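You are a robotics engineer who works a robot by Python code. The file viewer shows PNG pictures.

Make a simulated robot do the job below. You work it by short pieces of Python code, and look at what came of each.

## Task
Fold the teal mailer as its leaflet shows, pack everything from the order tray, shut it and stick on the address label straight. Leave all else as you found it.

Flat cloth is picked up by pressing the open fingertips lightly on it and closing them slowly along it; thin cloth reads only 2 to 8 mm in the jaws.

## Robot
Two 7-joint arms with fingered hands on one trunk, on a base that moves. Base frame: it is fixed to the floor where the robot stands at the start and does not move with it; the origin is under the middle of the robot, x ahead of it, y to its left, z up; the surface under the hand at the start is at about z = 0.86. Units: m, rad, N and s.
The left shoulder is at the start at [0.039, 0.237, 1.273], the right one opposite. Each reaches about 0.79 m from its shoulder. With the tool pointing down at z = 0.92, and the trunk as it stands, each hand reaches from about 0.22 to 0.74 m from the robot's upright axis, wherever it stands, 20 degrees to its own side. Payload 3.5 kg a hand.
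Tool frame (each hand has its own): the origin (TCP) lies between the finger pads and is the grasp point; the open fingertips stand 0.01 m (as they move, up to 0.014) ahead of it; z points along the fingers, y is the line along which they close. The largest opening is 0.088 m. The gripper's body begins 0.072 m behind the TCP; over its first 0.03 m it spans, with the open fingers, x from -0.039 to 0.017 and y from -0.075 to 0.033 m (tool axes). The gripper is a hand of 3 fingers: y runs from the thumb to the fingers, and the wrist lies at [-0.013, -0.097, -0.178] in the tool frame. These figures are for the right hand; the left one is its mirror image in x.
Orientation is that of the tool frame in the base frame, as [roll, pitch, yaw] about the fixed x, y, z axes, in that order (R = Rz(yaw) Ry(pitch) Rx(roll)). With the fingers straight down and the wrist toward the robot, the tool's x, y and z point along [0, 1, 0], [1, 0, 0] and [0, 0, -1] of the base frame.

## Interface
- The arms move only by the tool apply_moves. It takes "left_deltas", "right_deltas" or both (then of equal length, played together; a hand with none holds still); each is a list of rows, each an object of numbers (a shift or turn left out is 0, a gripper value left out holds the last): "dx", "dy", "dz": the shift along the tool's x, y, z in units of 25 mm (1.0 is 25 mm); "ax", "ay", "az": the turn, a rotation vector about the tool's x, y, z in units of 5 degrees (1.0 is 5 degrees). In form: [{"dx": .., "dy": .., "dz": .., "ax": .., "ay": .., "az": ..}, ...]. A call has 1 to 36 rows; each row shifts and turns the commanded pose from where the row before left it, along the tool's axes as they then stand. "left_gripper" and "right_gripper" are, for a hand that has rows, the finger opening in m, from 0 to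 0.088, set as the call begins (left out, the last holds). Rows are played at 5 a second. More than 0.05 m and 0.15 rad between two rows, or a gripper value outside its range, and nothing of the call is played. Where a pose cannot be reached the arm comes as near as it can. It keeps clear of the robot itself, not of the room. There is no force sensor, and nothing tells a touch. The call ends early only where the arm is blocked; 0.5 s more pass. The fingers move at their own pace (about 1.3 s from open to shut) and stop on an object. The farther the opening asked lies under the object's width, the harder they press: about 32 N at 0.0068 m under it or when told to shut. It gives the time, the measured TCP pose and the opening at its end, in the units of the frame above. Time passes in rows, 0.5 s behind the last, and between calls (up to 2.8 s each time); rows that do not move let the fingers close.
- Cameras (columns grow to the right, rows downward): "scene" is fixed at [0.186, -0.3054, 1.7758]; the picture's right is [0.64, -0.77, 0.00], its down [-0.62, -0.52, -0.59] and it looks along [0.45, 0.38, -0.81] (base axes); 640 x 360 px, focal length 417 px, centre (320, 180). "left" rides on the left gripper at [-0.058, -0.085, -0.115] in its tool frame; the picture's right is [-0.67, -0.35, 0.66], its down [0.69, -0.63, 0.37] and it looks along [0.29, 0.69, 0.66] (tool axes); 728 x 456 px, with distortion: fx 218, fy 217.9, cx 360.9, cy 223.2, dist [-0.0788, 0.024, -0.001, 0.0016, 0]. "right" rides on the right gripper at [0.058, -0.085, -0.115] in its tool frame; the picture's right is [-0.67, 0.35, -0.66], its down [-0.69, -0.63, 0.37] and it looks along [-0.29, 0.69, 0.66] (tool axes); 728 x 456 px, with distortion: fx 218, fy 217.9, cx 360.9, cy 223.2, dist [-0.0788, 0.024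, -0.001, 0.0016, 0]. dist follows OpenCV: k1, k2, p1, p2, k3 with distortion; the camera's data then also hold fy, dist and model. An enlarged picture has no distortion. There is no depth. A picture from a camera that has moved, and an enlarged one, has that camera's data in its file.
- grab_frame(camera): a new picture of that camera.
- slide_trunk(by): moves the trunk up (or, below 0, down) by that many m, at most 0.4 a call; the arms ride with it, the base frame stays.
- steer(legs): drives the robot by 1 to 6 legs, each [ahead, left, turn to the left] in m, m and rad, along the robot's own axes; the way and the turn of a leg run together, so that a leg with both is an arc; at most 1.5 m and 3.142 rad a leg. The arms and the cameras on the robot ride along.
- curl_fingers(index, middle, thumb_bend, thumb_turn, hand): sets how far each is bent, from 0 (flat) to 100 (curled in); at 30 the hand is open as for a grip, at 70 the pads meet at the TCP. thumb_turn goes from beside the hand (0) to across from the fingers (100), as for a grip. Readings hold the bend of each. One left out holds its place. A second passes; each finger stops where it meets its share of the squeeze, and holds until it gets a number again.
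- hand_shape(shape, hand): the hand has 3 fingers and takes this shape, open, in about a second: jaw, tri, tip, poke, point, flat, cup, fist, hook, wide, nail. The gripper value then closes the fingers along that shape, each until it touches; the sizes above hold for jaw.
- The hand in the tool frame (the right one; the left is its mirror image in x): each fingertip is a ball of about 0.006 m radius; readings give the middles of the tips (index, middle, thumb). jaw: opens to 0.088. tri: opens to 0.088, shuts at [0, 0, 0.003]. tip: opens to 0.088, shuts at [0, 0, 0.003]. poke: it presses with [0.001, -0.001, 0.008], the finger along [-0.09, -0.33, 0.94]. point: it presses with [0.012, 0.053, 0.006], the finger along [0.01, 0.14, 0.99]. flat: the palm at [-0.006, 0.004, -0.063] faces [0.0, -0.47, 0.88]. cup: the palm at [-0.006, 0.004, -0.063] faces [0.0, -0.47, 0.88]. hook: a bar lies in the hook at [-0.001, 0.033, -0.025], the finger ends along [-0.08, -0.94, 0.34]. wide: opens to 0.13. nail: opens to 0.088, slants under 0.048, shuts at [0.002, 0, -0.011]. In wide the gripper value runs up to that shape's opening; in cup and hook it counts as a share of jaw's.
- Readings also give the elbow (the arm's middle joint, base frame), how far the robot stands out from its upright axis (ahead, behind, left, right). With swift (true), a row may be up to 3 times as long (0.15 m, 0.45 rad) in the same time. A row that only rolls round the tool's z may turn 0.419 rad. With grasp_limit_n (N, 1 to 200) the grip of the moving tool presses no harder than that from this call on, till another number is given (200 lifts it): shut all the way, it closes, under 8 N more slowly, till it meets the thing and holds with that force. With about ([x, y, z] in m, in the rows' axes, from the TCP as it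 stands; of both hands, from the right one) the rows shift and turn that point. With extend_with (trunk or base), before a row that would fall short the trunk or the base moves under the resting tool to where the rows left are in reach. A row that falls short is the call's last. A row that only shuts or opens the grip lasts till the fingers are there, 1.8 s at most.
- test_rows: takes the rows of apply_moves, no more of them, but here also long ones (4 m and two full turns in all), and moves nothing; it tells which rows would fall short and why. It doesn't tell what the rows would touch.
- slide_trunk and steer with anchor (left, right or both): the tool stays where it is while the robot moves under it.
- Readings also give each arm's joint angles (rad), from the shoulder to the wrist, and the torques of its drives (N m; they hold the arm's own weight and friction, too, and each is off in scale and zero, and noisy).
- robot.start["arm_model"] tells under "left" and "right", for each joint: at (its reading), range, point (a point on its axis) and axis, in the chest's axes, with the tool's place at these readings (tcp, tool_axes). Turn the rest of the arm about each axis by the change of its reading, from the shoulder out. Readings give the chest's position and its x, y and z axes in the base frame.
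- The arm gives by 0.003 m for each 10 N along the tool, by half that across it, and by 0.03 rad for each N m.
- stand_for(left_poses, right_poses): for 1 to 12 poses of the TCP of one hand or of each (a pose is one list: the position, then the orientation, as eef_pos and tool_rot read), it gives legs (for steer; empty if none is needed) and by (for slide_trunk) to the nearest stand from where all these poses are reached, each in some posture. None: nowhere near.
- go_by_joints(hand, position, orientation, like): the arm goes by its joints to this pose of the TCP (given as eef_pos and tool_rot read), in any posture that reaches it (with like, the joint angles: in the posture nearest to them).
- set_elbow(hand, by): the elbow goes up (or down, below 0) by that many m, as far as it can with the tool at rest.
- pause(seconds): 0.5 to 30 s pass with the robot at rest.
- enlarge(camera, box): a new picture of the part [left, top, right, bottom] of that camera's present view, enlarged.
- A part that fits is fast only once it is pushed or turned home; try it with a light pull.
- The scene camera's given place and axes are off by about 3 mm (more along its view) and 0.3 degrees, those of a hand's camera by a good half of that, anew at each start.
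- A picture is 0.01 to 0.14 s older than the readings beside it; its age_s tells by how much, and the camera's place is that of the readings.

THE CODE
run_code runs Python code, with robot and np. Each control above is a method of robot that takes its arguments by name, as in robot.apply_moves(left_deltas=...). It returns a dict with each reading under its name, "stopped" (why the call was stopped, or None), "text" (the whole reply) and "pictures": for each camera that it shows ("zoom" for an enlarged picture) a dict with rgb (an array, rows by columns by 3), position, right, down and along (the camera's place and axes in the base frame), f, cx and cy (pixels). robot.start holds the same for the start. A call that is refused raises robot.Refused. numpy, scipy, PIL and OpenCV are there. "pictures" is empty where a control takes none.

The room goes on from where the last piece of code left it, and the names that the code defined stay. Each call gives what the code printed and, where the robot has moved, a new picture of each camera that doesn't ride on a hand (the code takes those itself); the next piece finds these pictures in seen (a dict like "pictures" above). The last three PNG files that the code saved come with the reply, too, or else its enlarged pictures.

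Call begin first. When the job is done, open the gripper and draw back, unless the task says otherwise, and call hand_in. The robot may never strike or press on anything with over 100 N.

Request:
begin()

```text
The code runs in /workdir/runs/start0.
time: 0.0
left_eef_pos: [0.5111, 0.1371, 1.096]
left_tool_rot: [-3.139, -0.001, 1.572]
left_width: 0.0874
left_shape: jaw
left_bend: [30.0, 30.0, 30.0, 97.0]
left_fingertips: [[-0.0053, 0.0484, 0.002], [0.009, 0.0496, 0.0025], [-0.0002, -0.0502, 0.0009]]
left_joint angles: [1.052, 0.796, -0.768, 1.927, 1.412, -1.983, 1.728]
left_joint torques: [18.75, 3.63, 6.57, 1.25, -0.06, -0.14, 0.14]
left_elbow: [0.2848, 0.3872, 1.1888]
right_eef_pos: [0.4311, -0.2397, 1.0719]
right_tool_rot: [-3.141, -0.002, 1.57]
right_width: 0.0874
right_shape: jaw
right_bend: [30.0, 30.0, 30.0, 97.0]
right_fingertips: [[0.0046, 0.049, 0.0026], [-0.0092, 0.0498, 0.0029], [0.0005, -0.0497, 0.0013]]
right_joint angles: [0.511, -0.066, 0.244, 2.269, 1.175, -2.826, 1.103]
right_joint torques: [10.58, 0.38, -1.0, 2.77, 0.19, 0.07, 0.02]
right_elbow: [0.1836, -0.2132, 1.0063]
trunk travel left (down, up): [-0.34, 0.115]
robot x, y, heading: [-0.0017, 0.0058, 0.006]
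stands out: [0.575, 0.23, 0.464, 0.306]
chest position: [-0.0166, -0.0002, 1.2641]
chest axes: [[0.9992, 0.0, -0.0389], [0.0, 1.0, -0.0003], [0.0389, 0.0003, 0.9992]]
at 0 s; pictures: scene
```

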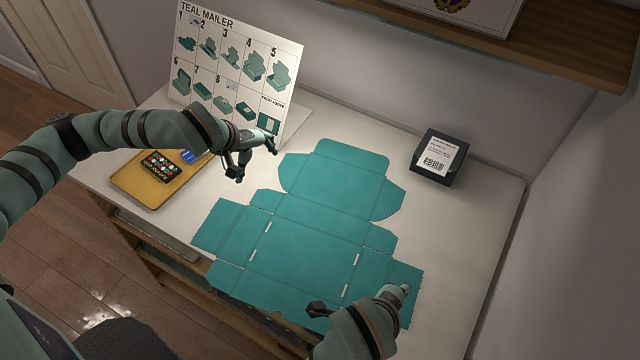

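```python
from PIL import Image
import os, json
print(robot.start.keys())
print(robot.start['text'])
print(robot.start['arm_model'])
def save(p,name):
    Image.fromarray(p['rgb']).save(name)
r=robot.enlarge(camera='scene',box=[160,0,320,150])
print({k:(v if k!='rgb' else v.shape) for k,v in r['pictures']['zoom'].items()})
save(r['pictures']['zoom'],'z1.png')
r=robot.grab_frame(camera='left'); save(r['pictures']['left'],'l.png')
print({k:(v if k!='rgb' else v.shape) for k,v in r['pictures']['left'].items()})
r=robot.grab_frame(camera='right'); save(r['pictures']['right'],'r.png')
```

```text
dict_keys(['stopped', 'text', 'time', 'left_eef_pos', 'left_tool_rot', 'left_width', 'left_shape', 'left_bend', 'left_fingertips', 'left_joint angles', 'left_joint torques', 'left_elbow', 'right_eef_pos', 'right_tool_rot', 'right_width', 'right_shape', 'right_bend', 'right_fingertips', 'right_joint angles', 'right_joint torques', 'right_elbow', 'trunk travel left (down, up)', 'robot x, y, heading', 'stands out', 'chest position', 'chest axes', 'pictures', 'arm_model'])
time: 0.0
left_eef_pos: [0.5111, 0.1371, 1.096]
left_tool_rot: [-3.139, -0.001, 1.572]
left_width: 0.0874
left_shape: jaw
left_bend: [30.0, 30.0, 30.0, 97.0]
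left_fingertips: [[-0.0053, 0.0484, 0.002], [0.009, 0.0496, 0.0025], [-0.0002, -0.0502, 0.0009]]
left_joint angles: [1.052, 0.796, -0.768, 1.927, 1.412, -1.983, 1.728]
left_joint torques: [18.75, 3.63, 6.57, 1.25, -0.06, -0.14, 0.14]
left_elbow: [0.2848, 0.3872, 1.1888]
right_eef_pos: [0.4311, -0.2397, 1.0719]
right_tool_rot: [-3.141, -0.002, 1.57]
right_width: 0.0874
right_shape: jaw
right_bend: [30.0, 30.0, 30.0, 97.0]
right_fingertips: [[0.0046, 0.049, 0.0026], [-0.0092, 0.0498, 0.0029], [0.0005, -0.0497, 0.0013]]
right_joint angles: [0.511, -0.066, 0.244, 2.269, 1.175, -2.826, 1.103]
right_joint torques: [10.58, 0.38, -1.0, 2.77, 0.19, 0.07, 0.02]
right_elbow: [0.1836, -0.2132, 1.0063]
trunk travel left (down, up): [-0.34, 0.115]
robot x, y, heading: [-0.0017, 0.0058, 0.006]
stands out: [0.575, 0.23, 0.464, 0.306]
chest position: [-0.0166, -0.0002, 1.2641]
chest axes: [[0.9992, 0.0, -0.0389], [0.0, 1.0, -0.0003], [0.0389, 0.0003, 0.9992]]
{'left': {'at': [1.05174, 0.79535, -0.76864, 1.92667, 1.41127, -1.98287, 1.72753], 'range': [[-1.15192, 2.96706], [-0.40143, 2.56563], [-2.56563, 2.56563], [0.03491, 2.51327], [-2.86234, 2.86234], [-2.86234, 2.86234], [-3.00197, 3.00197]], 'point': [[0.037, 0.1726, 0.0012], [0.0542, 0.2371, 0.0108], [0.1233, 0.2897, -0.014], [0.303, 0.3919, -0.0643], [0.3609, 0.3201, -0.0381], [0.4263, 0.1493, 0.0279], [0.4611, 0.1493, -0.0146]], 'axis': [[0.0007, -0.9553, -0.2958], [0.4941, -0.2568, 0.8306], [-0.7645, -0.5833, 0.2745], [-0.0459, -0.3755, -0.9257], [-0.3362, 0.8784, -0.3396], [-0.9787, 0.1349, -0.1547], [-0.6335, -0.0004, 0.7738]], 'slides': [False, False, False, False, False, False, False], 'tcp': [0.5303, 0.1367, -0.1458], 'tool_axes': [[-0.0002, 1.0, 0.0003], [0.9992, 0.0002, 0.0402], [0.0402, 0.0004, -0.9992]]}, 'right': {'at':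 [0.51156, -0.06597, 0.24435, 2.26893, 1.17373, -2.82569, 1.10392], 'range': [[-1.15192, 2.96706], [-0.40143, 2.56563], [-2.56563, 2.56563], [0.03491, 2.51327], [-2.86234, 2.86234], [-2.86234, 2.86234], [-3.00197, 3.00197]], 'point': [[0.037, -0.1734, 0.0011], [0.0467, -0.24, 0.0035], [0.0882, -0.2308, -0.0762], [0.2106, -0.2123, -0.2492], [0.2725, -0.2247, -0.1769], [0.3472, -0.2519, 0.0004], [0.3821, -0.2519, -0.0421]], 'axis': [[-0.0007, -0.9554, 0.2952], [-0.8708, -0.1446, -0.4698], [0.4592, 0.1016, -0.8825], [-0.0406, -0.99, -0.1351], [0.3847, -0.1403, 0.9123], [0.9152, -0.3897, 0.1024], [0.6333, 0.0003, -0.7739]], 'slides': [False, False, False, False, False, False, False], 'tcp': [0.4511, -0.2392, -0.1734], 'tool_axes': [[-0.0001, 1.0, 0.0004], [0.9992, 0.0001, 0.04], [0.04, 0.0004, -0.9992]]}}
{'position': array([ 0.186 , -0.3054,  1.7758]), 'right': array([ 0.6423, -0.7664,  0.    ]), 'down': array([-0.6199, -0.5196, -0.588 ]), 'along': array([ 0.4506,  0.3777, -0.8089]), 'f': 1000.8, 'cx': 512.0, 'cy': 432.0, 'age_s': 0.066, 'rgb': (360, 640, 3)}
{'position': array([0.4252, 0.0806, 1.2118]), 'right': array([-0.351 , -0.6695, -0.6546]), 'down': array([-0.6293,  0.6863, -0.3645]), 'along': array([ 0.6933,  0.284 , -0.6623]), 'f': 218.0, 'cx': 360.9, 'cy': 223.2, 'fy': 217.9, 'dist': array([-0.0788,  0.024 , -0.001 ,  0.0016,  0.    ]), 'model': 'radial', 'age_s': 0.069, 'rgb': (456, 728, 3)}
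at 0 s; pictures: z1.png, l.png, r.png
```

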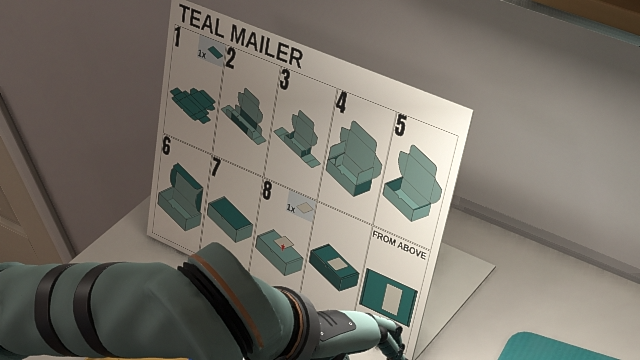

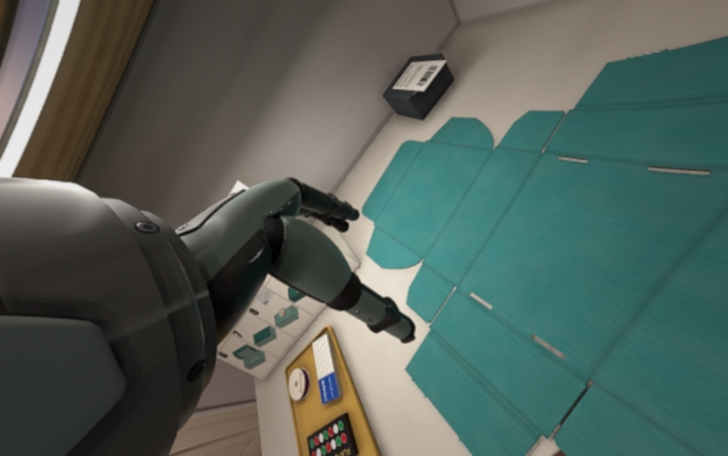

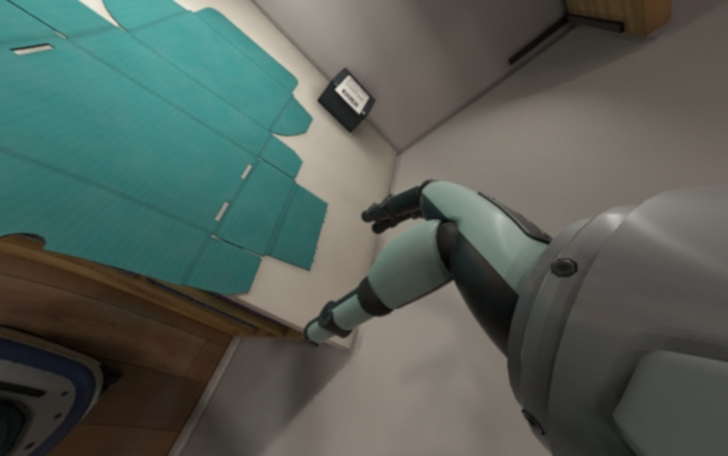

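```python
for i,b in enumerate([[168,5,248,70],[220,25,305,100],[165,60,245,125]]):
    r=robot.enlarge(camera='scene',box=b)
    p=r['pictures']['zoom']; print(p['f'],p['cx'],p['cy'],p['rgb'].shape)
    Image.fromarray(p['rgb']).resize((1280,720),Image.LANCZOS).save(f'z{i}.png')
```

```text
2309.6 940.3 969.2 (360, 640, 3)
2001.6 596.0 744.0 (360, 640, 3)
2309.6 956.9 664.6 (360, 640, 3)
at 0 s; pictures: z0.png, z1.png, z2.png
```

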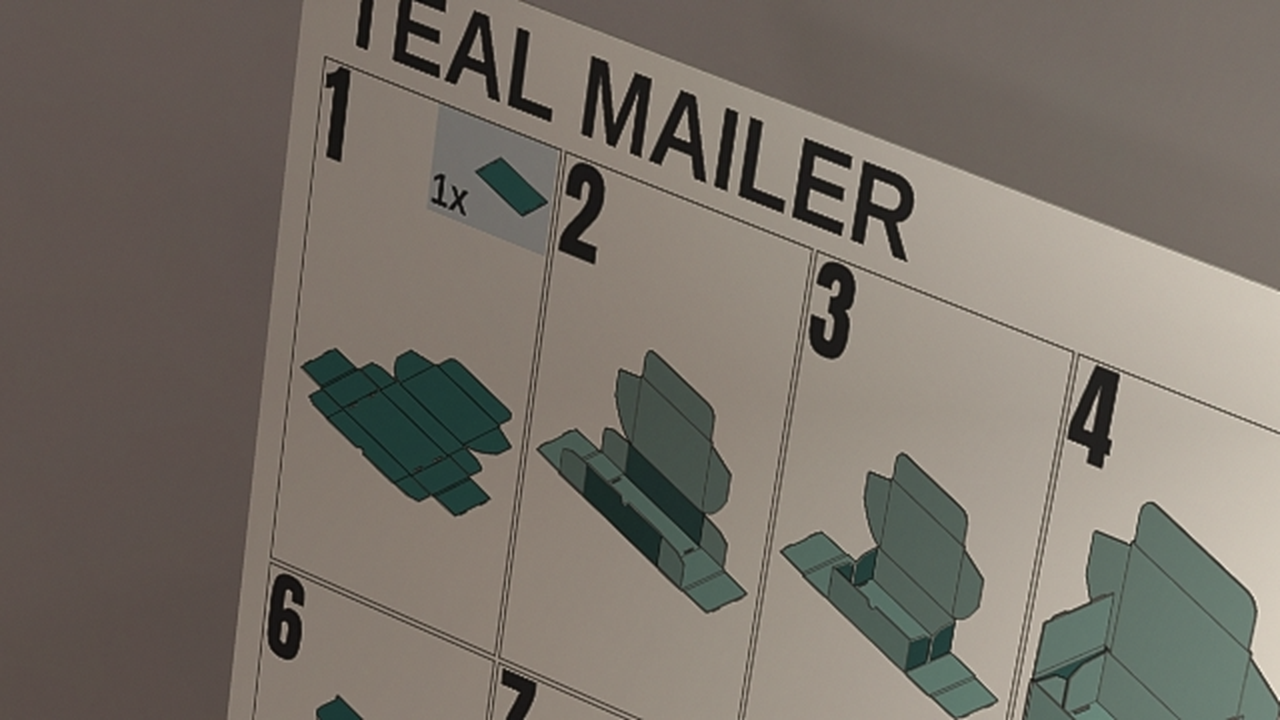

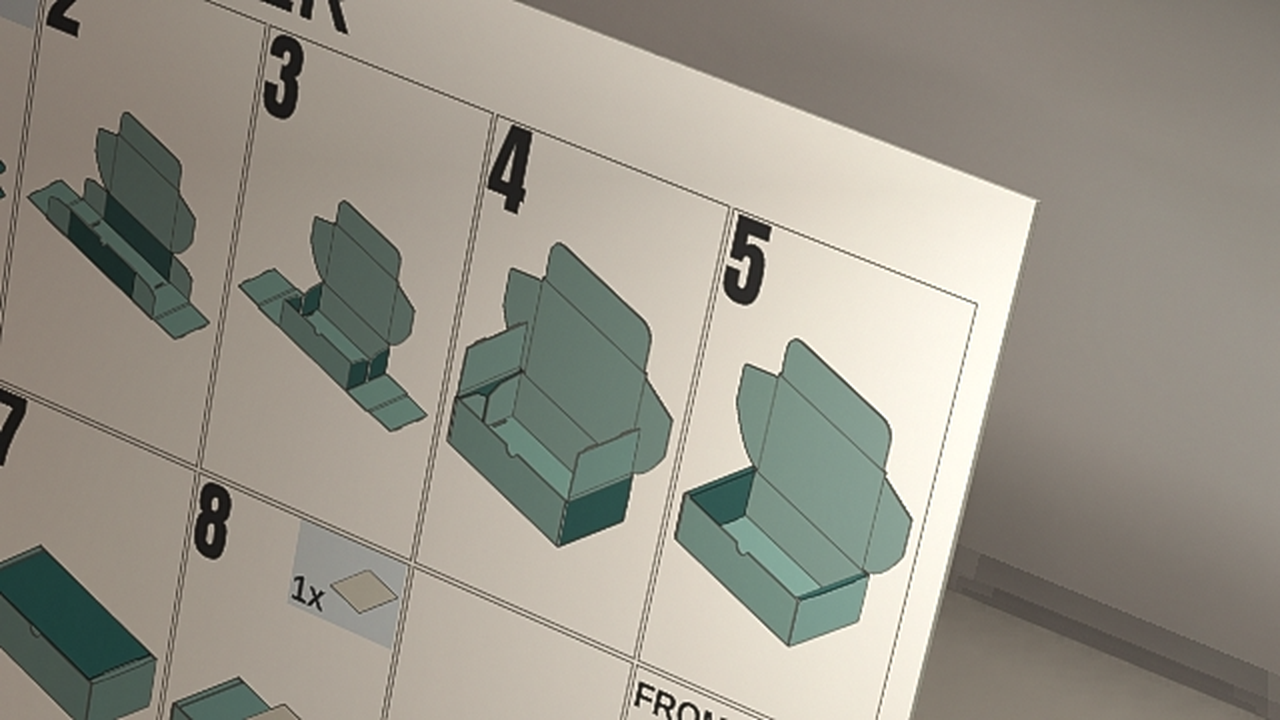

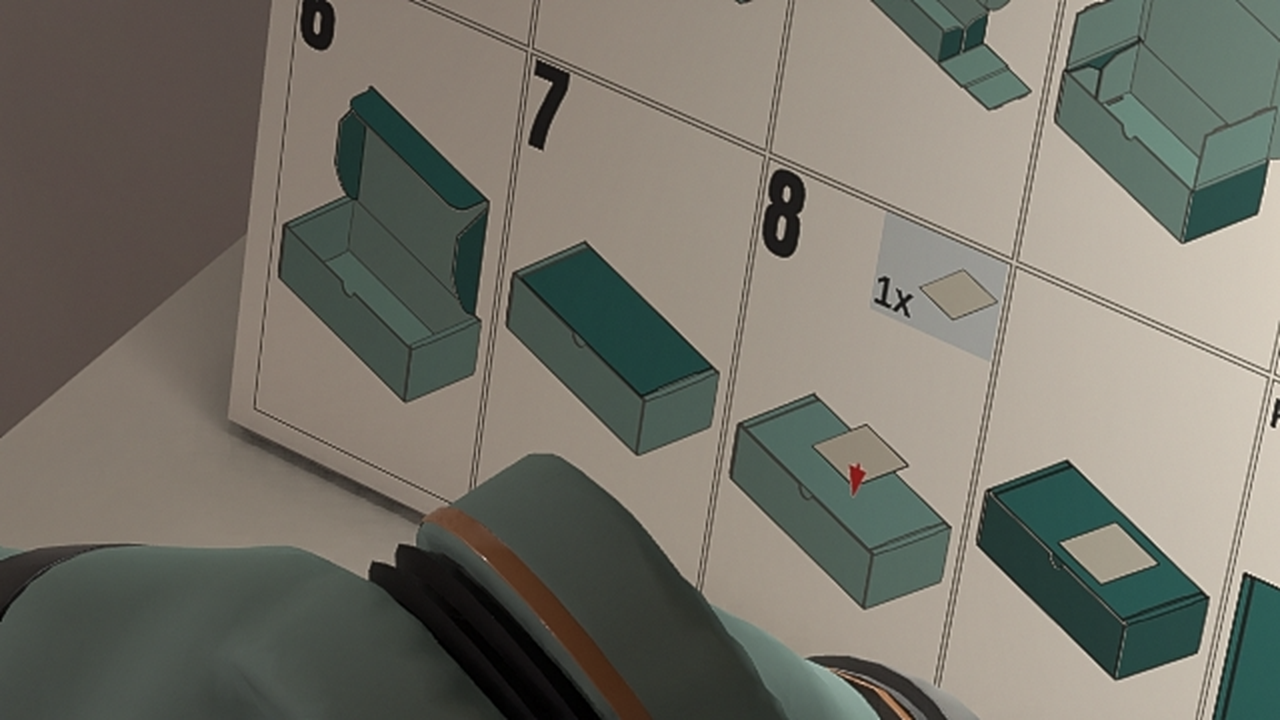

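```python
def zoom(cam,b,name,size=(1280,720)):
    r=robot.enlarge(camera=cam,box=b)
    p=r['pictures']['zoom']
    im=Image.fromarray(p['rgb'])
    if size: im=im.resize((im.size[0]*2,im.size[1]*2),Image.LANCZOS)
    im.save(name); return p
Z0=zoom('scene',[220,80,300,150],'z0.png')
Z1=zoom('scene',[180,130,440,340],'z1.png')
Z2=zoom('scene',[395,115,485,195],'z2.png')
```

```text
at 0 s; pictures: z0.png, z1.png, z2.png
```

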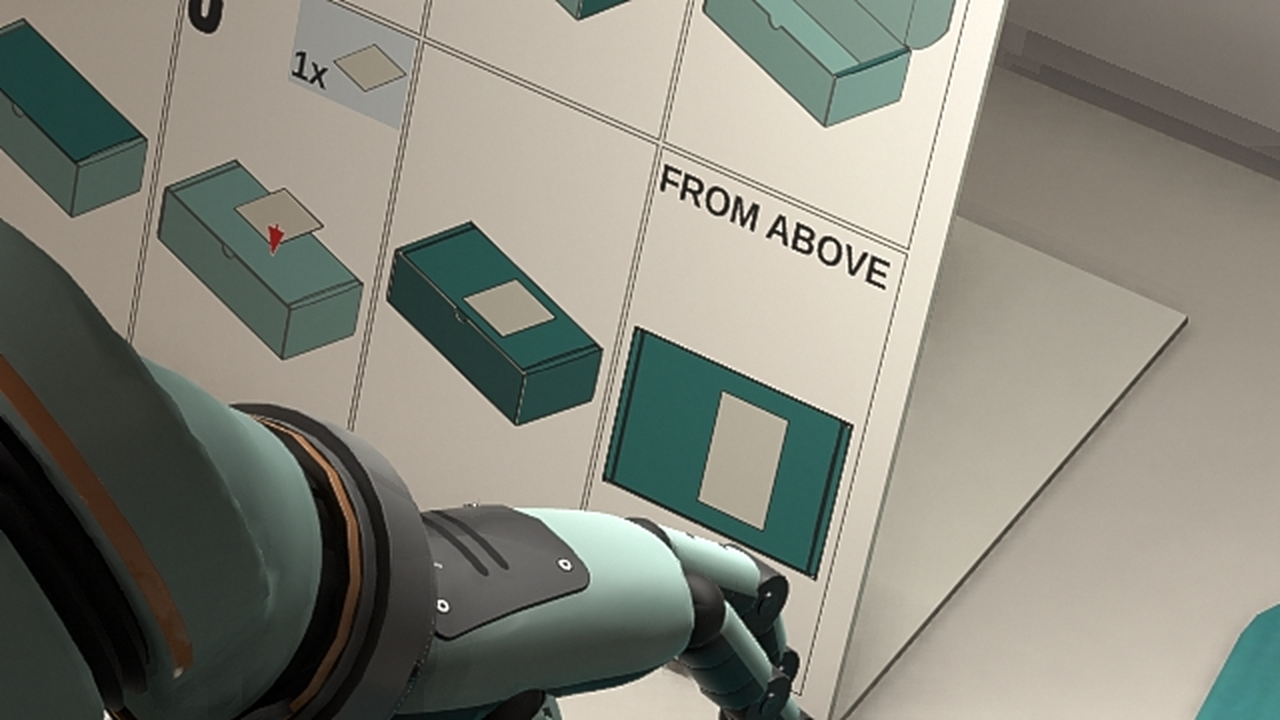

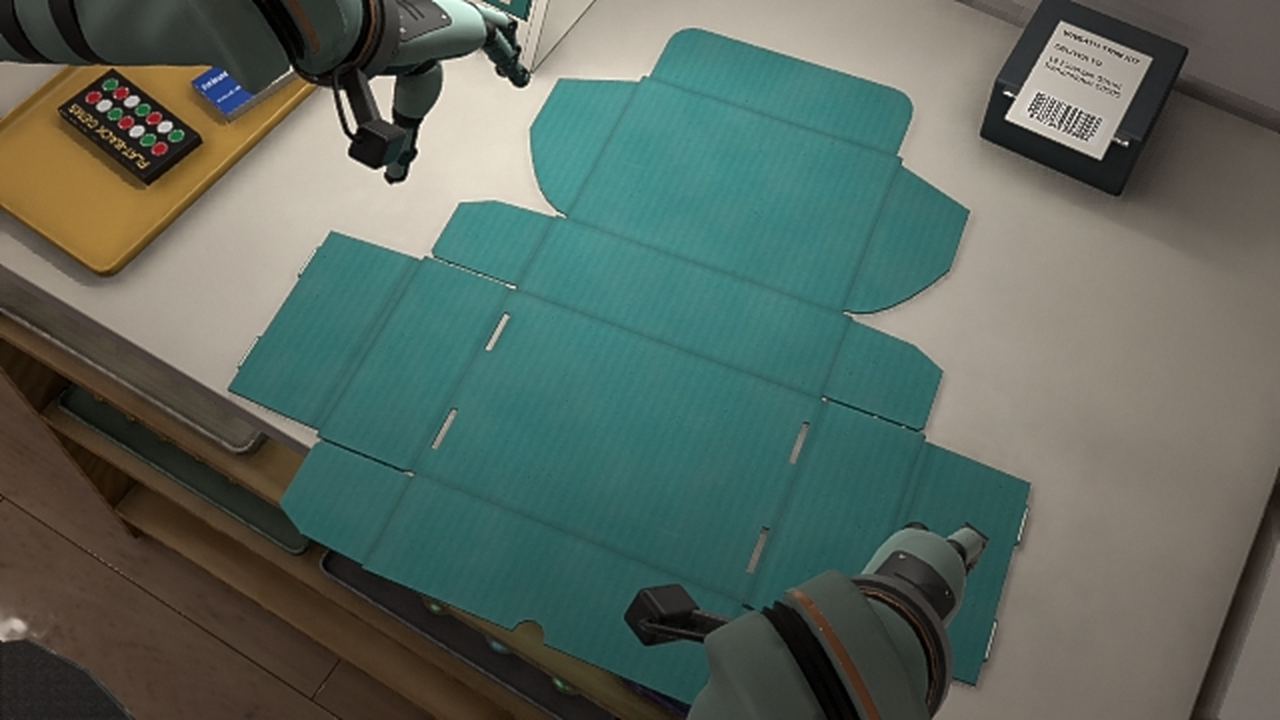

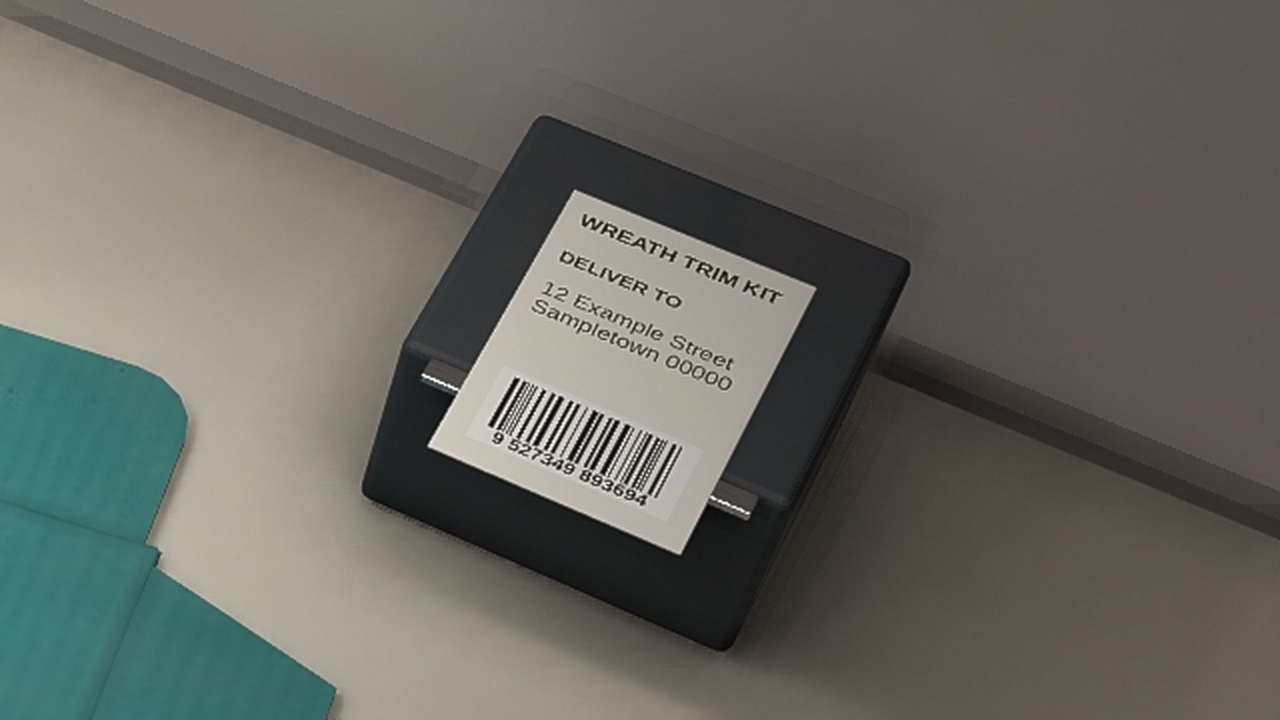

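```python
import cv2
from scipy.spatial.transform import Rotation as Rot
from PIL import ImageDraw
np.set_printoptions(precision=4,suppress=True,linewidth=160)
def proj(p,P):
    P=np.asarray(P,float); d=P-p['position']
    x=d@p['right'];y=d@p['down'];z=d@p['along']
    z=np.where(z<1e-3,1e-3,z)
    a=x/z;b=y/z
    if 'dist' in p and p['dist'] is not None:
        k1,k2,p1,p2,k3=p['dist']; r2=a*a+b*b
        rad=1+k1*r2+k2*r2*r2+k3*r2**3
        a,b=a*rad+2*p1*a*b+p2*(r2+2*a*a), b*rad+p1*(r2+2*b*b)+2*p2*a*b
    return np.stack([p['cx']+p['f']*a,p['cy']+p.get('fy',p['f'])*b],-1)
def ray(p,u,v):
    a=(u-p['cx'])/p['f'];b=(v-p['cy'])/p.get('fy',p['f'])
    if 'dist' in p and p['dist'] is not None:
        k1,k2,p1,p2,k3=p['dist']; a0,b0=a,b
        for _ in range(40):
            r2=a*a+b*b; rad=1+k1*r2+k2*r2*r2+k3*r2**3
            a,b=(a0-(2*p1*a*b+p2*(r2+2*a*a)))/rad,(b0-(p1*(r2+2*b*b)+2*p2*a*b))/rad
    d=a*p['right']+b*p['down']+p['along']
    return d/np.linalg.norm(d)
def onz(p,u,v,z):
    d=ray(p,u,v); t=(z-p['position'][2])/d[2]; return p['position']+t*d
def tri(obs):
    A=np.zeros((3,3));b=np.zeros(3)
    for p,u,v in obs:
        d=ray(p,u,v);M=np.eye(3)-np.outer(d,d);A+=M;b+=M@p['position']
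    X=np.linalg.solve(A,b)
    res=[np.linalg.norm(np.cross(X-p['position'],ray(p,u,v))) for p,u,v in obs]
    return X,np.array(res)
def ortho(p,z,xr,yr,res=0.001,grid=0.05,name=None):
    xs=np.arange(xr[1],xr[0],-res);ys=np.arange(yr[1],yr[0],-res)
    X,Y=np.meshgrid(xs,ys,indexing='ij')
    uv=proj(p,np.stack([X,Y,np.full_like(X,z)],-1)).astype(np.float32)
    im=cv2.remap(p['rgb'],uv[...,0],uv[...,1],cv2.INTER_CUBIC)
    im=Image.fromarray(im);d=ImageDraw.Draw(im,'RGBA')
    if grid:
        for x in np.arange(np.ceil(xr[0]/grid)*grid,xr[1],grid):
            r=(xr[1]-x)/res; d.line([(0,r),(im.size[0],r)],fill=(255,255,0,60)); d.text((2,r),f'{x:.2f}',fill=(255,0,0,255))
        for y in np.arange(np.ceil(yr[0]/grid)*grid,yr[1],grid):
            c=(yr[1]-y)/res; d.line([(c,0),(c,im.size[1])],fill=(255,255,0,60)); d.text((c+2,2),f'{y:.2f}',fill=(255,0,0,255))
    if name: im.save(name)
    return im
ortho(Z1,0.86,(0.2,1.0),(-0.5,0.5),0.0008,name='o1.png')
L0=robot.grab_frame(camera='left')['pictures']['left']
R0=robot.grab_frame(camera='right')['pictures']['right']
ortho(L0,0.86,(0.2,1.0),(-0.5,0.5),0.0008,name='o2.png')
ortho(R0,0.86,(0.2,1.0),(-0.5,0.5),0.0008,name='o3.png')
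```

```text
at 0 s; pictures: o1.png, o2.png, o3.png
```

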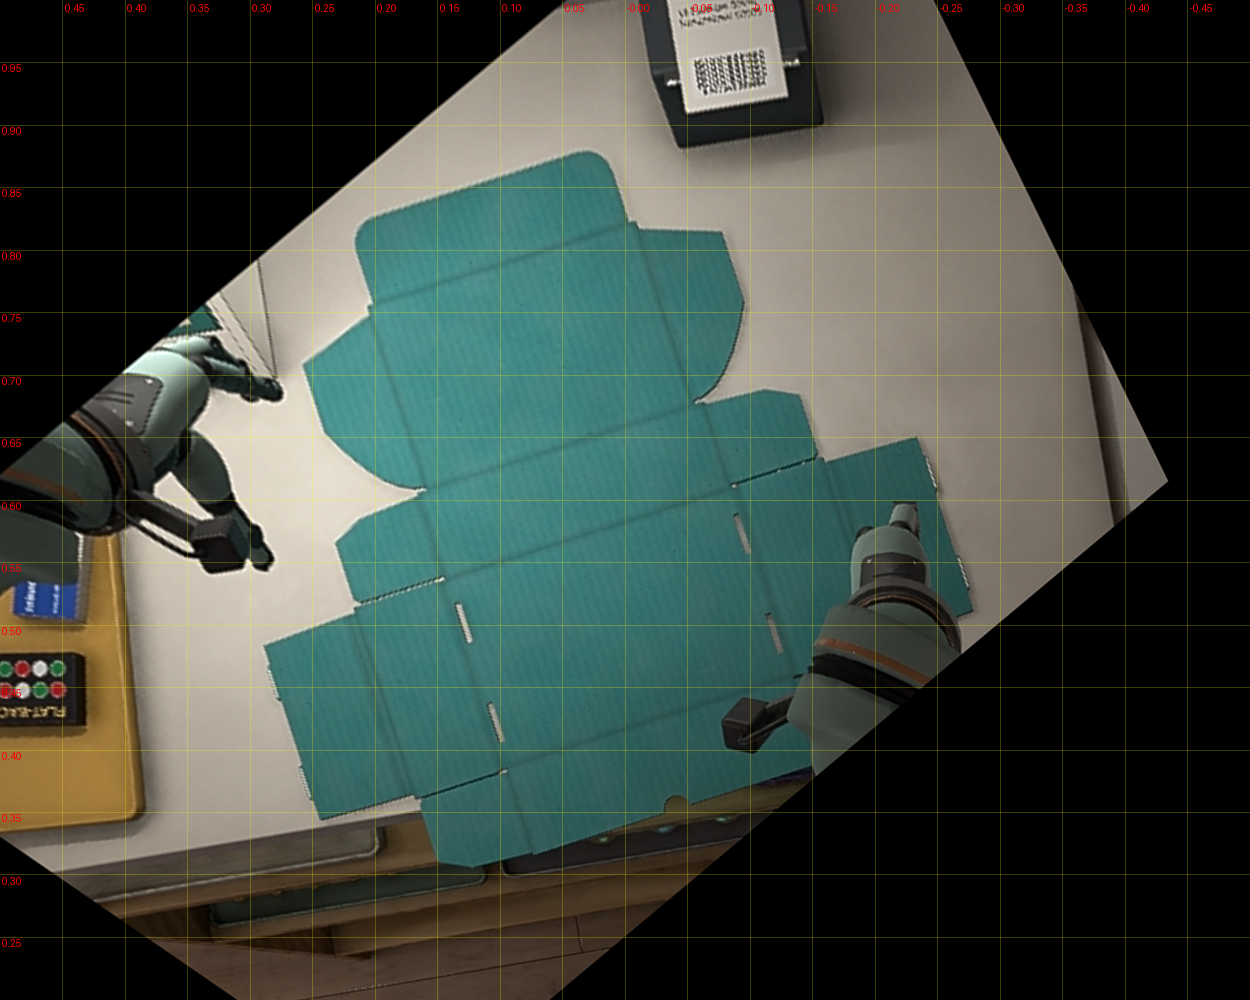

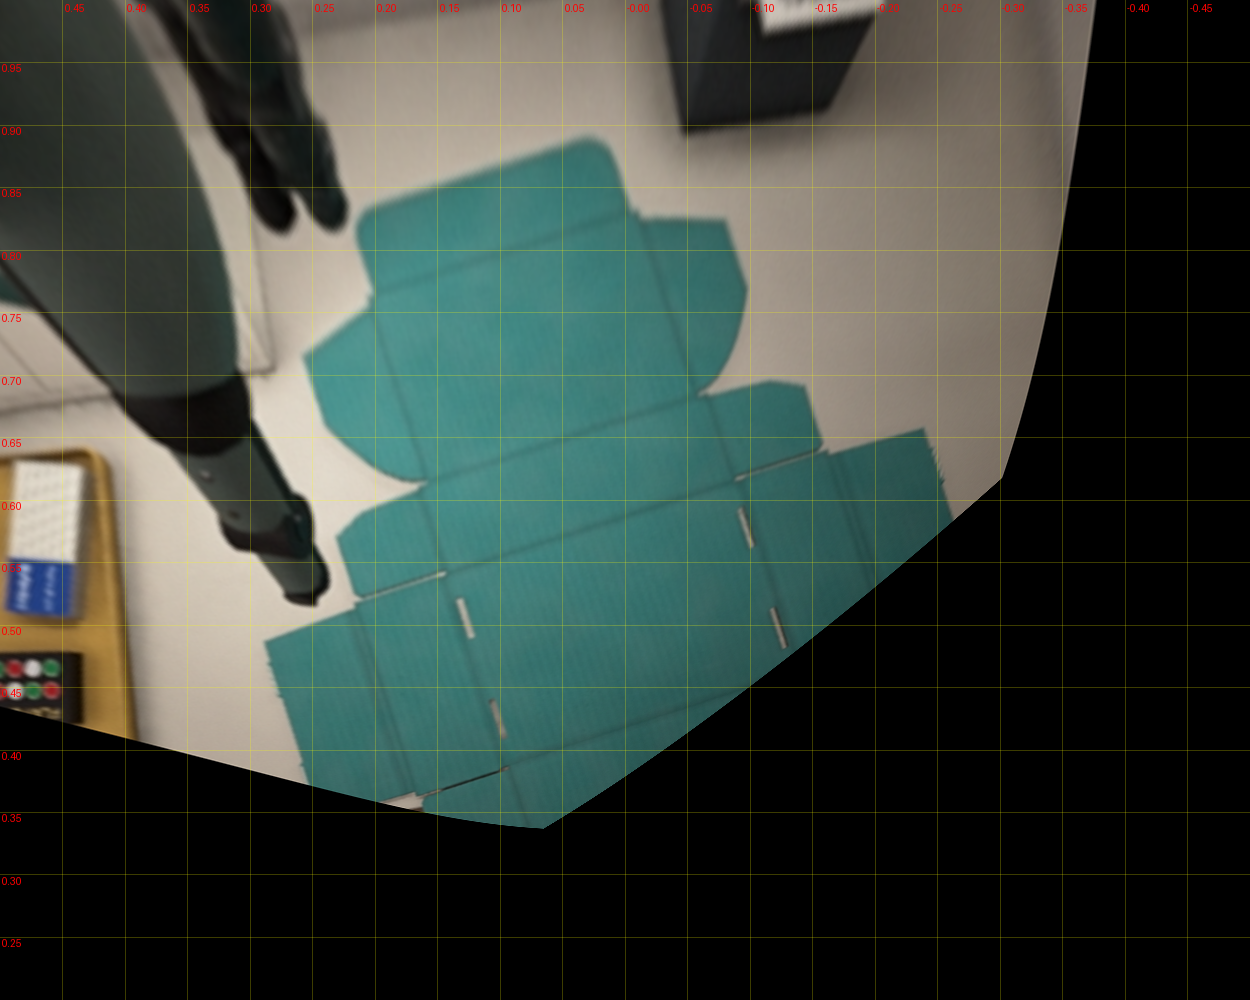

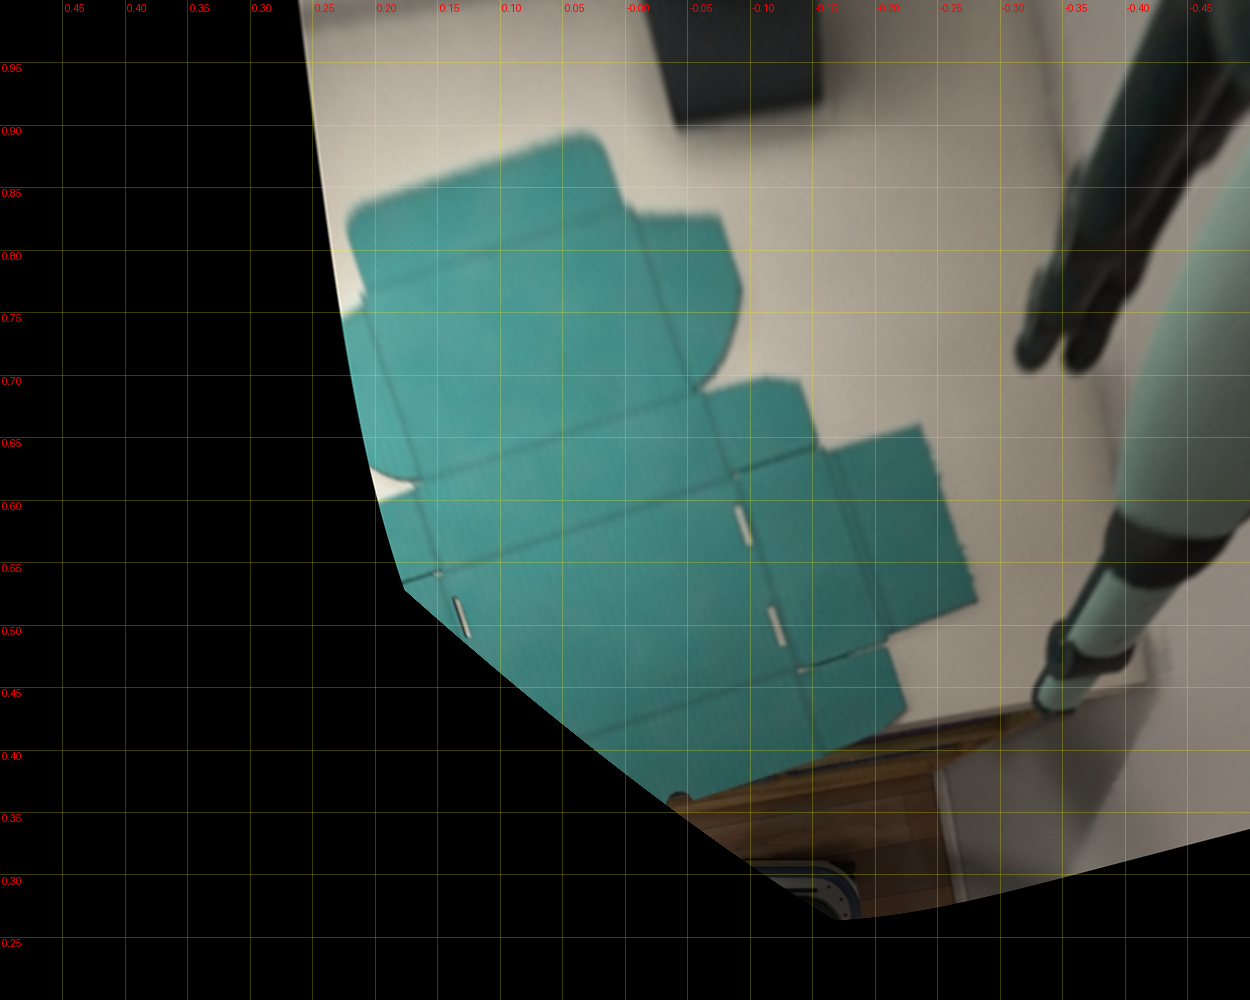

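```python
from scipy.spatial.transform import Slerp
S={'last':robot.start}
def Rof(rpy): return Rot.from_euler('xyz',rpy).as_matrix()
def rpy(R): return Rot.from_matrix(R).as_euler('xyz')
def meas(h): 
    r=S['last']; return np.array(r[h+'_eef_pos']),Rof(r[h+'_tool_rot'])
CMD={h:meas(h) for h in('left','right')}
def upd(r):
    if 'left_eef_pos' in r: S['last']=r
    if r.get('stopped'): print('STOPPED:',r['stopped'])
    return r
def sync(h=None):
    for k in ([h] if h else ['left','right']): CMD[k]=meas(k)
def interp(a,b,step=0.02,astep=0.1,n=None):
    d=np.linalg.norm(b[0]-a[0]); rv=Rot.from_matrix(a[1].T@b[1]).as_rotvec()
    if n is None: n=max(1,int(np.ceil(max(d/step,np.linalg.norm(rv)/astep)-1e-9)))
    return [(a[0]+(b[0]-a[0])*t,a[1]@Rot.from_rotvec(rv*t).as_matrix()) for t in np.arange(1,n+1)/n]
def rows_of(start,poses):
    rows=[];p,R=start
    for q,Q in poses:
        d=R.T@(q-p)/0.025; a=np.degrees(Rot.from_matrix(R.T@Q).as_rotvec())/5
        rows.append(dict(dx=float(d[0]),dy=float(d[1]),dz=float(d[2]),ax=float(a[0]),ay=float(a[1]),az=float(a[2])))
        p,R=q,Q
    return rows
def densify(start,wps,step,astep):
    out=[];a=start
    for w in wps:
        w=(np.array(w[0],float),a[1] if w[1] is None else np.array(w[1]))
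        out+=interp(a,w,step,astep);a=w
    return out
def err(h):
    p,R=meas(h); return (p-CMD[h][0])*1000, np.degrees(Rot.from_matrix(R@CMD[h][1].T).as_rotvec())
def status(hs=('left','right')):
    r=S['last']
    for h in hs:
        e,a=err(h)
        print(h,'pos',np.array(r[h+'_eef_pos']),'err mm',np.round(e,1),'deg',np.round(a,1),'w',r.get(h+'_width'),'q',np.round(r[h+'_joint angles'],2),'t',r['time'])
def move(left=None,right=None,lg=None,rg=None,step=0.02,astep=0.1,quiet=False,**kw):
    # left/right: list of (pos,R) waypoints
    P={}
    for h,w in(('left',left),('right',right)):
        if w is not None: P[h]=densify(CMD[h],w,step,astep)
    n=max(len(v) for v in P.values())
    for h in P: P[h]+= [P[h][-1]]*(n-len(P[h]))
    i=0;r=None
    while i<n:
        args=dict(kw)
        for h in P:
            args[h+'_deltas']=rows_of(CMD[h],P[h][i:i+36])
        if i==0:
            if lg is not None: args['left_gripper']=lg
            if rg is not None: args['right_gripper']=rg
        r=upd(robot.apply_moves(**args))
        for h in P: CMD[h]=P[h][min(i+36,n)-1]
        if r.get('stopped'):
            print(r['text'][:600]); 
            for h in P: sync(h)
            break
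        i+=36
    if not quiet: status(list(P))
    return r
def Rdown(yaw_deg=0):
    # tool z down, tool y along azimuth yaw
    a=np.radians(yaw_deg); y=np.array([np.cos(a),np.sin(a),0]);z=np.array([0,0,-1.]);return np.stack([np.cross(y,z),y,z],1)
def Rzy(z,y):
    z=np.array(z,float);z/=np.linalg.norm(z);y=np.array(y,float);y-=z*(y@z);y/=np.linalg.norm(y);return np.stack([np.cross(y,z),y,z],1)
def grab(c,name=None):
    p=robot.grab_frame(camera=c)['pictures'][c]
    if name: save(p,name)
    return p
r=move(left=[([0.40,0.30,1.12],Rdown(0))],right=[([0.33,-0.26,1.10],Rdown(0))])
print(r['text'])
```

```text
STOPPED: stopped in row 1 (right hand): the arm was blocked; the commanded pose is now the measured one
time: 2.5
left_eef_pos: [0.5112, 0.1364, 1.0953]
left_tool_rot: [-3.139, -0.001, 1.572]
left_width: 0.0874
left_shape: jaw
left_bend: [30.0, 30.0, 30.0, 97.0]
left_fingertips: [[-0.0053, 0.0484, 0.002], [0.009, 0.0496, 0.0025], [-0.0002, -0.0502, 0.0009]]
left_joint angles: [1.049, 0.796, -0.771, 1.929, 1.407, -1.979, 1.728]
left_joint torques: [18.7, 3.42, 6.55, 0.66, -0.11, -0.08, 0.08]
left_elbow: [0.2848, 0.3872, 1.1888]
right_eef_pos: [0.4273, -0.2333, 1.066]
right_tool_rot: [-3.124, -0.007, 1.576]
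right_width: 0.0875
right_shape: jaw
right_bend: [30.0, 30.0, 30.0, 97.0]
right_fingertips:
left pos [0.5112 0.1364 1.0953] err mm [0. 0. 0.] deg [0. 0. 0.] w 0.0874 q [ 1.05  0.8  -0.77  1.93  1.41 -1.98  1.73] t 2.5
right pos [ 0.4273 -0.2333  1.066 ] err mm [0. 0. 0.] deg [0. 0. 0.] w 0.0875 q [ 0.48  0.68 -0.19  2.27  1.45 -2.34  1.54] t 2.5
time: 2.5
left_eef_pos: [0.5112, 0.1364, 1.0953]
left_tool_rot: [-3.139, -0.001, 1.572]
left_width: 0.0874
left_shape: jaw
left_bend: [30.0, 30.0, 30.0, 97.0]
left_fingertips: [[-0.0053, 0.0484, 0.002], [0.009, 0.0496, 0.0025], [-0.0002, -0.0502, 0.0009]]
left_joint angles: [1.049, 0.796, -0.771, 1.929, 1.407, -1.979, 1.728]
left_joint torques: [18.7, 3.42, 6.55, 0.66, -0.11, -0.08, 0.08]
left_elbow: [0.2848, 0.3872, 1.1888]
right_eef_pos: [0.4273, -0.2333, 1.066]
right_tool_rot: [-3.124, -0.007, 1.576]
right_width: 0.0875
right_shape: jaw
right_bend: [30.0, 30.0, 30.0, 97.0]
right_fingertips: [[0.0046, 0.049, 0.0026], [-0.0092, 0.0498, 0.0029], [0.0005, -0.0497, 0.0013]]
right_joint angles: [0.48, 0.682, -0.188, 2.267, 1.447, -2.339, 1.543]
right_joint torques: [10.46, 4.89, 3.28, 1.83, -0.11, -0.04, -0.01]
right_elbow: [0.1748, -0.4109, 1.0681]
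left joints allow a turn about the tool's z of: [2.443, -0.873]
right joints allow a turn about the tool's z of: [0.349, -2.269]
trunk travel left (down, up): [-0.34, 0.114]
robot x, y, heading: [-0.0016, 0.0055, 0.006]
stands out: [0.574, 0.23, 0.464, 0.485]
chest position: [-0.0167, 0.0008, 1.2653]
chest axes: [[0.9993, -0.0001, -0.038], [0.0001, 1.0, -0.0002], [0.038, 0.0002, 0.9993]]
stopped in row 1 (right hand): the arm was blocked; the commanded pose is now the measured one
at 3 s; pictures: scene
```

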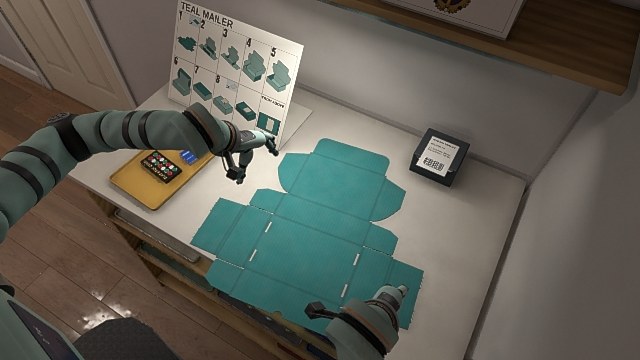

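```python
sc=seen['scene']
for nm,(u,v) in dict(tBR=(527,182),tR=(470,355),tFL=(68,172),tF=(200,255),tBL=(168,84)).items():
    print(nm,onz(sc,u,v,0.865))
for nm,(u,v,z) in dict(base1=(232,340,0),base2=(125,452,0),tFR=(352,347,0.865),tBR=(398,153,0.865)).items():
    print(nm,onz(R0,u,v,z))
R1=grab('right','r.png')
ortho(sc,0.865,(0.1,1.15),(-0.55,0.9),0.0012,name='o1.png')
```

```text
tBR [ 1.046  -0.3113  0.865 ]
tR [ 0.5497 -0.4055  0.865 ]
tFL [0.2709 0.6661 0.865 ]
tF [0.3396 0.1973 0.865 ]
tBL [0.6717 0.7449 0.865 ]
base1 [ 0.4598 -0.4196  0.    ]
base2 [ 0.0809 -0.3647  0.    ]
tFR [ 0.4583 -0.4171  0.865 ]
tBR [ 1.066  -0.3141  0.865 ]
at 3 s; pictures: r.png, o1.png
```

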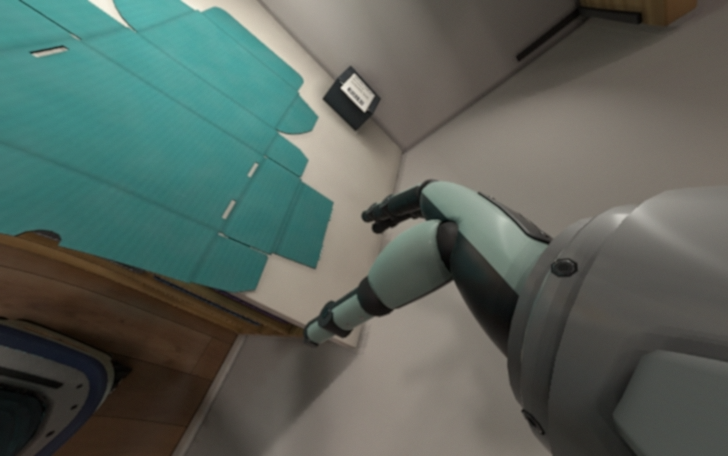

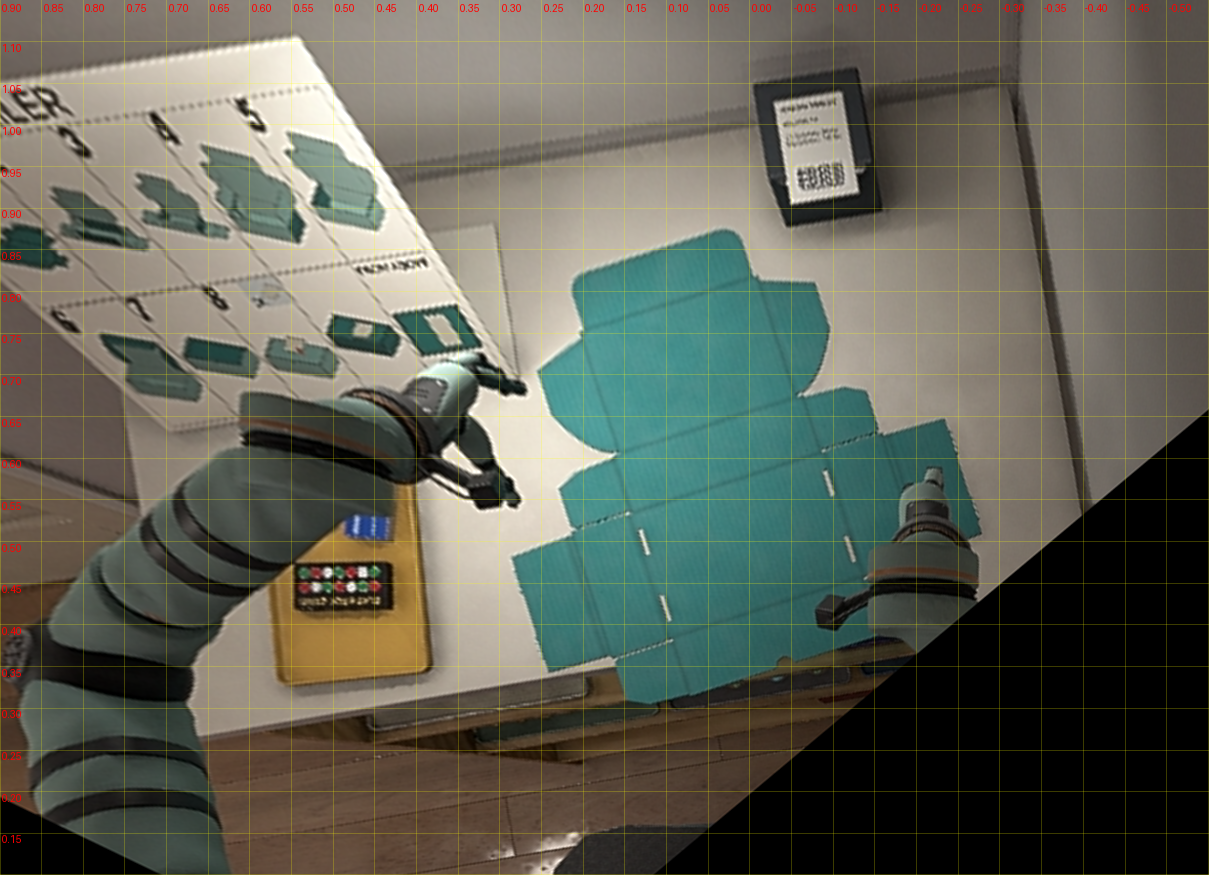

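```python
r=upd(robot.steer(legs=[[-0.02,0.13,0.0],[0,0,0.17]]))
print(r['text']); sync()
```

```text
time: 4.7
left_eef_pos: [0.4599, 0.3504, 1.0943]
left_tool_rot: [-3.14, -0.001, 1.745]
left_width: 0.0874
left_shape: jaw
left_bend: [30.0, 30.0, 30.0, 97.0]
left_fingertips: [[-0.0053, 0.0484, 0.002], [0.009, 0.0496, 0.0025], [-0.0002, -0.0502, 0.0009]]
left_joint angles: [1.049, 0.794, -0.771, 1.927, 1.407, -1.979, 1.726]
left_joint torques: [19.07, 3.46, 6.36, 0.82, -0.09, -0.23, 0.14]
left_elbow: [0.1941, 0.5691, 1.1883]
right_eef_pos: [0.4423, -0.0282, 1.0666]
right_tool_rot: [-3.127, -0.008, 1.75]
right_width: 0.0875
right_shape: jaw
right_bend: [30.0, 30.0, 30.0, 97.0]
right_fingertips: [[0.0046, 0.049, 0.0026], [-0.0092, 0.0498, 0.0029], [0.0005, -0.0497, 0.0013]]
right_joint angles: [0.482, 0.682, -0.188, 2.265, 1.447, -2.337, 1.541]
right_joint torques: [10.03, 3.9, 3.2, 2.13, -0.06, -0.02, -0.01]
right_elbow: [0.226, -0.2446, 1.065]
trunk travel left (down, up): [-0.34, 0.114]
robot x, y, heading: [-0.024, 0.1316, 0.17]
stands out: [0.575, 0.255, 0.461, 0.487]
chest position: [-0.0349, 0.1237, 1.2651]
chest axes: [[0.9843, 0.1723, -0.0385], [-0.1723, 0.985, 0.002], [0.0382, 0.0047, 0.9993]]
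at 5 s; pictures: scene
```

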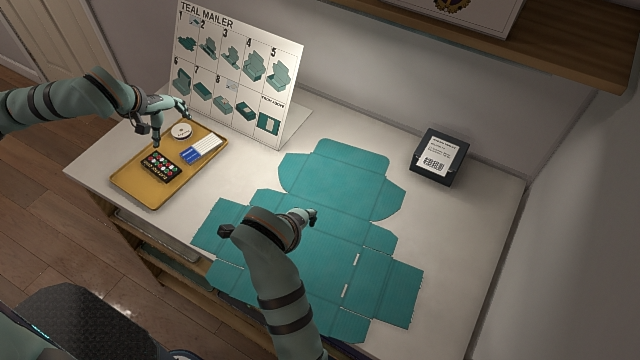

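```python
ZT=zoom('scene',[100,105,240,215],'z0.png')
ZH=zoom('scene',[205,195,330,275],'z1.png')
L1=grab('left','l.png')
```

```text
at 5 s; pictures: z0.png, z1.png, l.png
```

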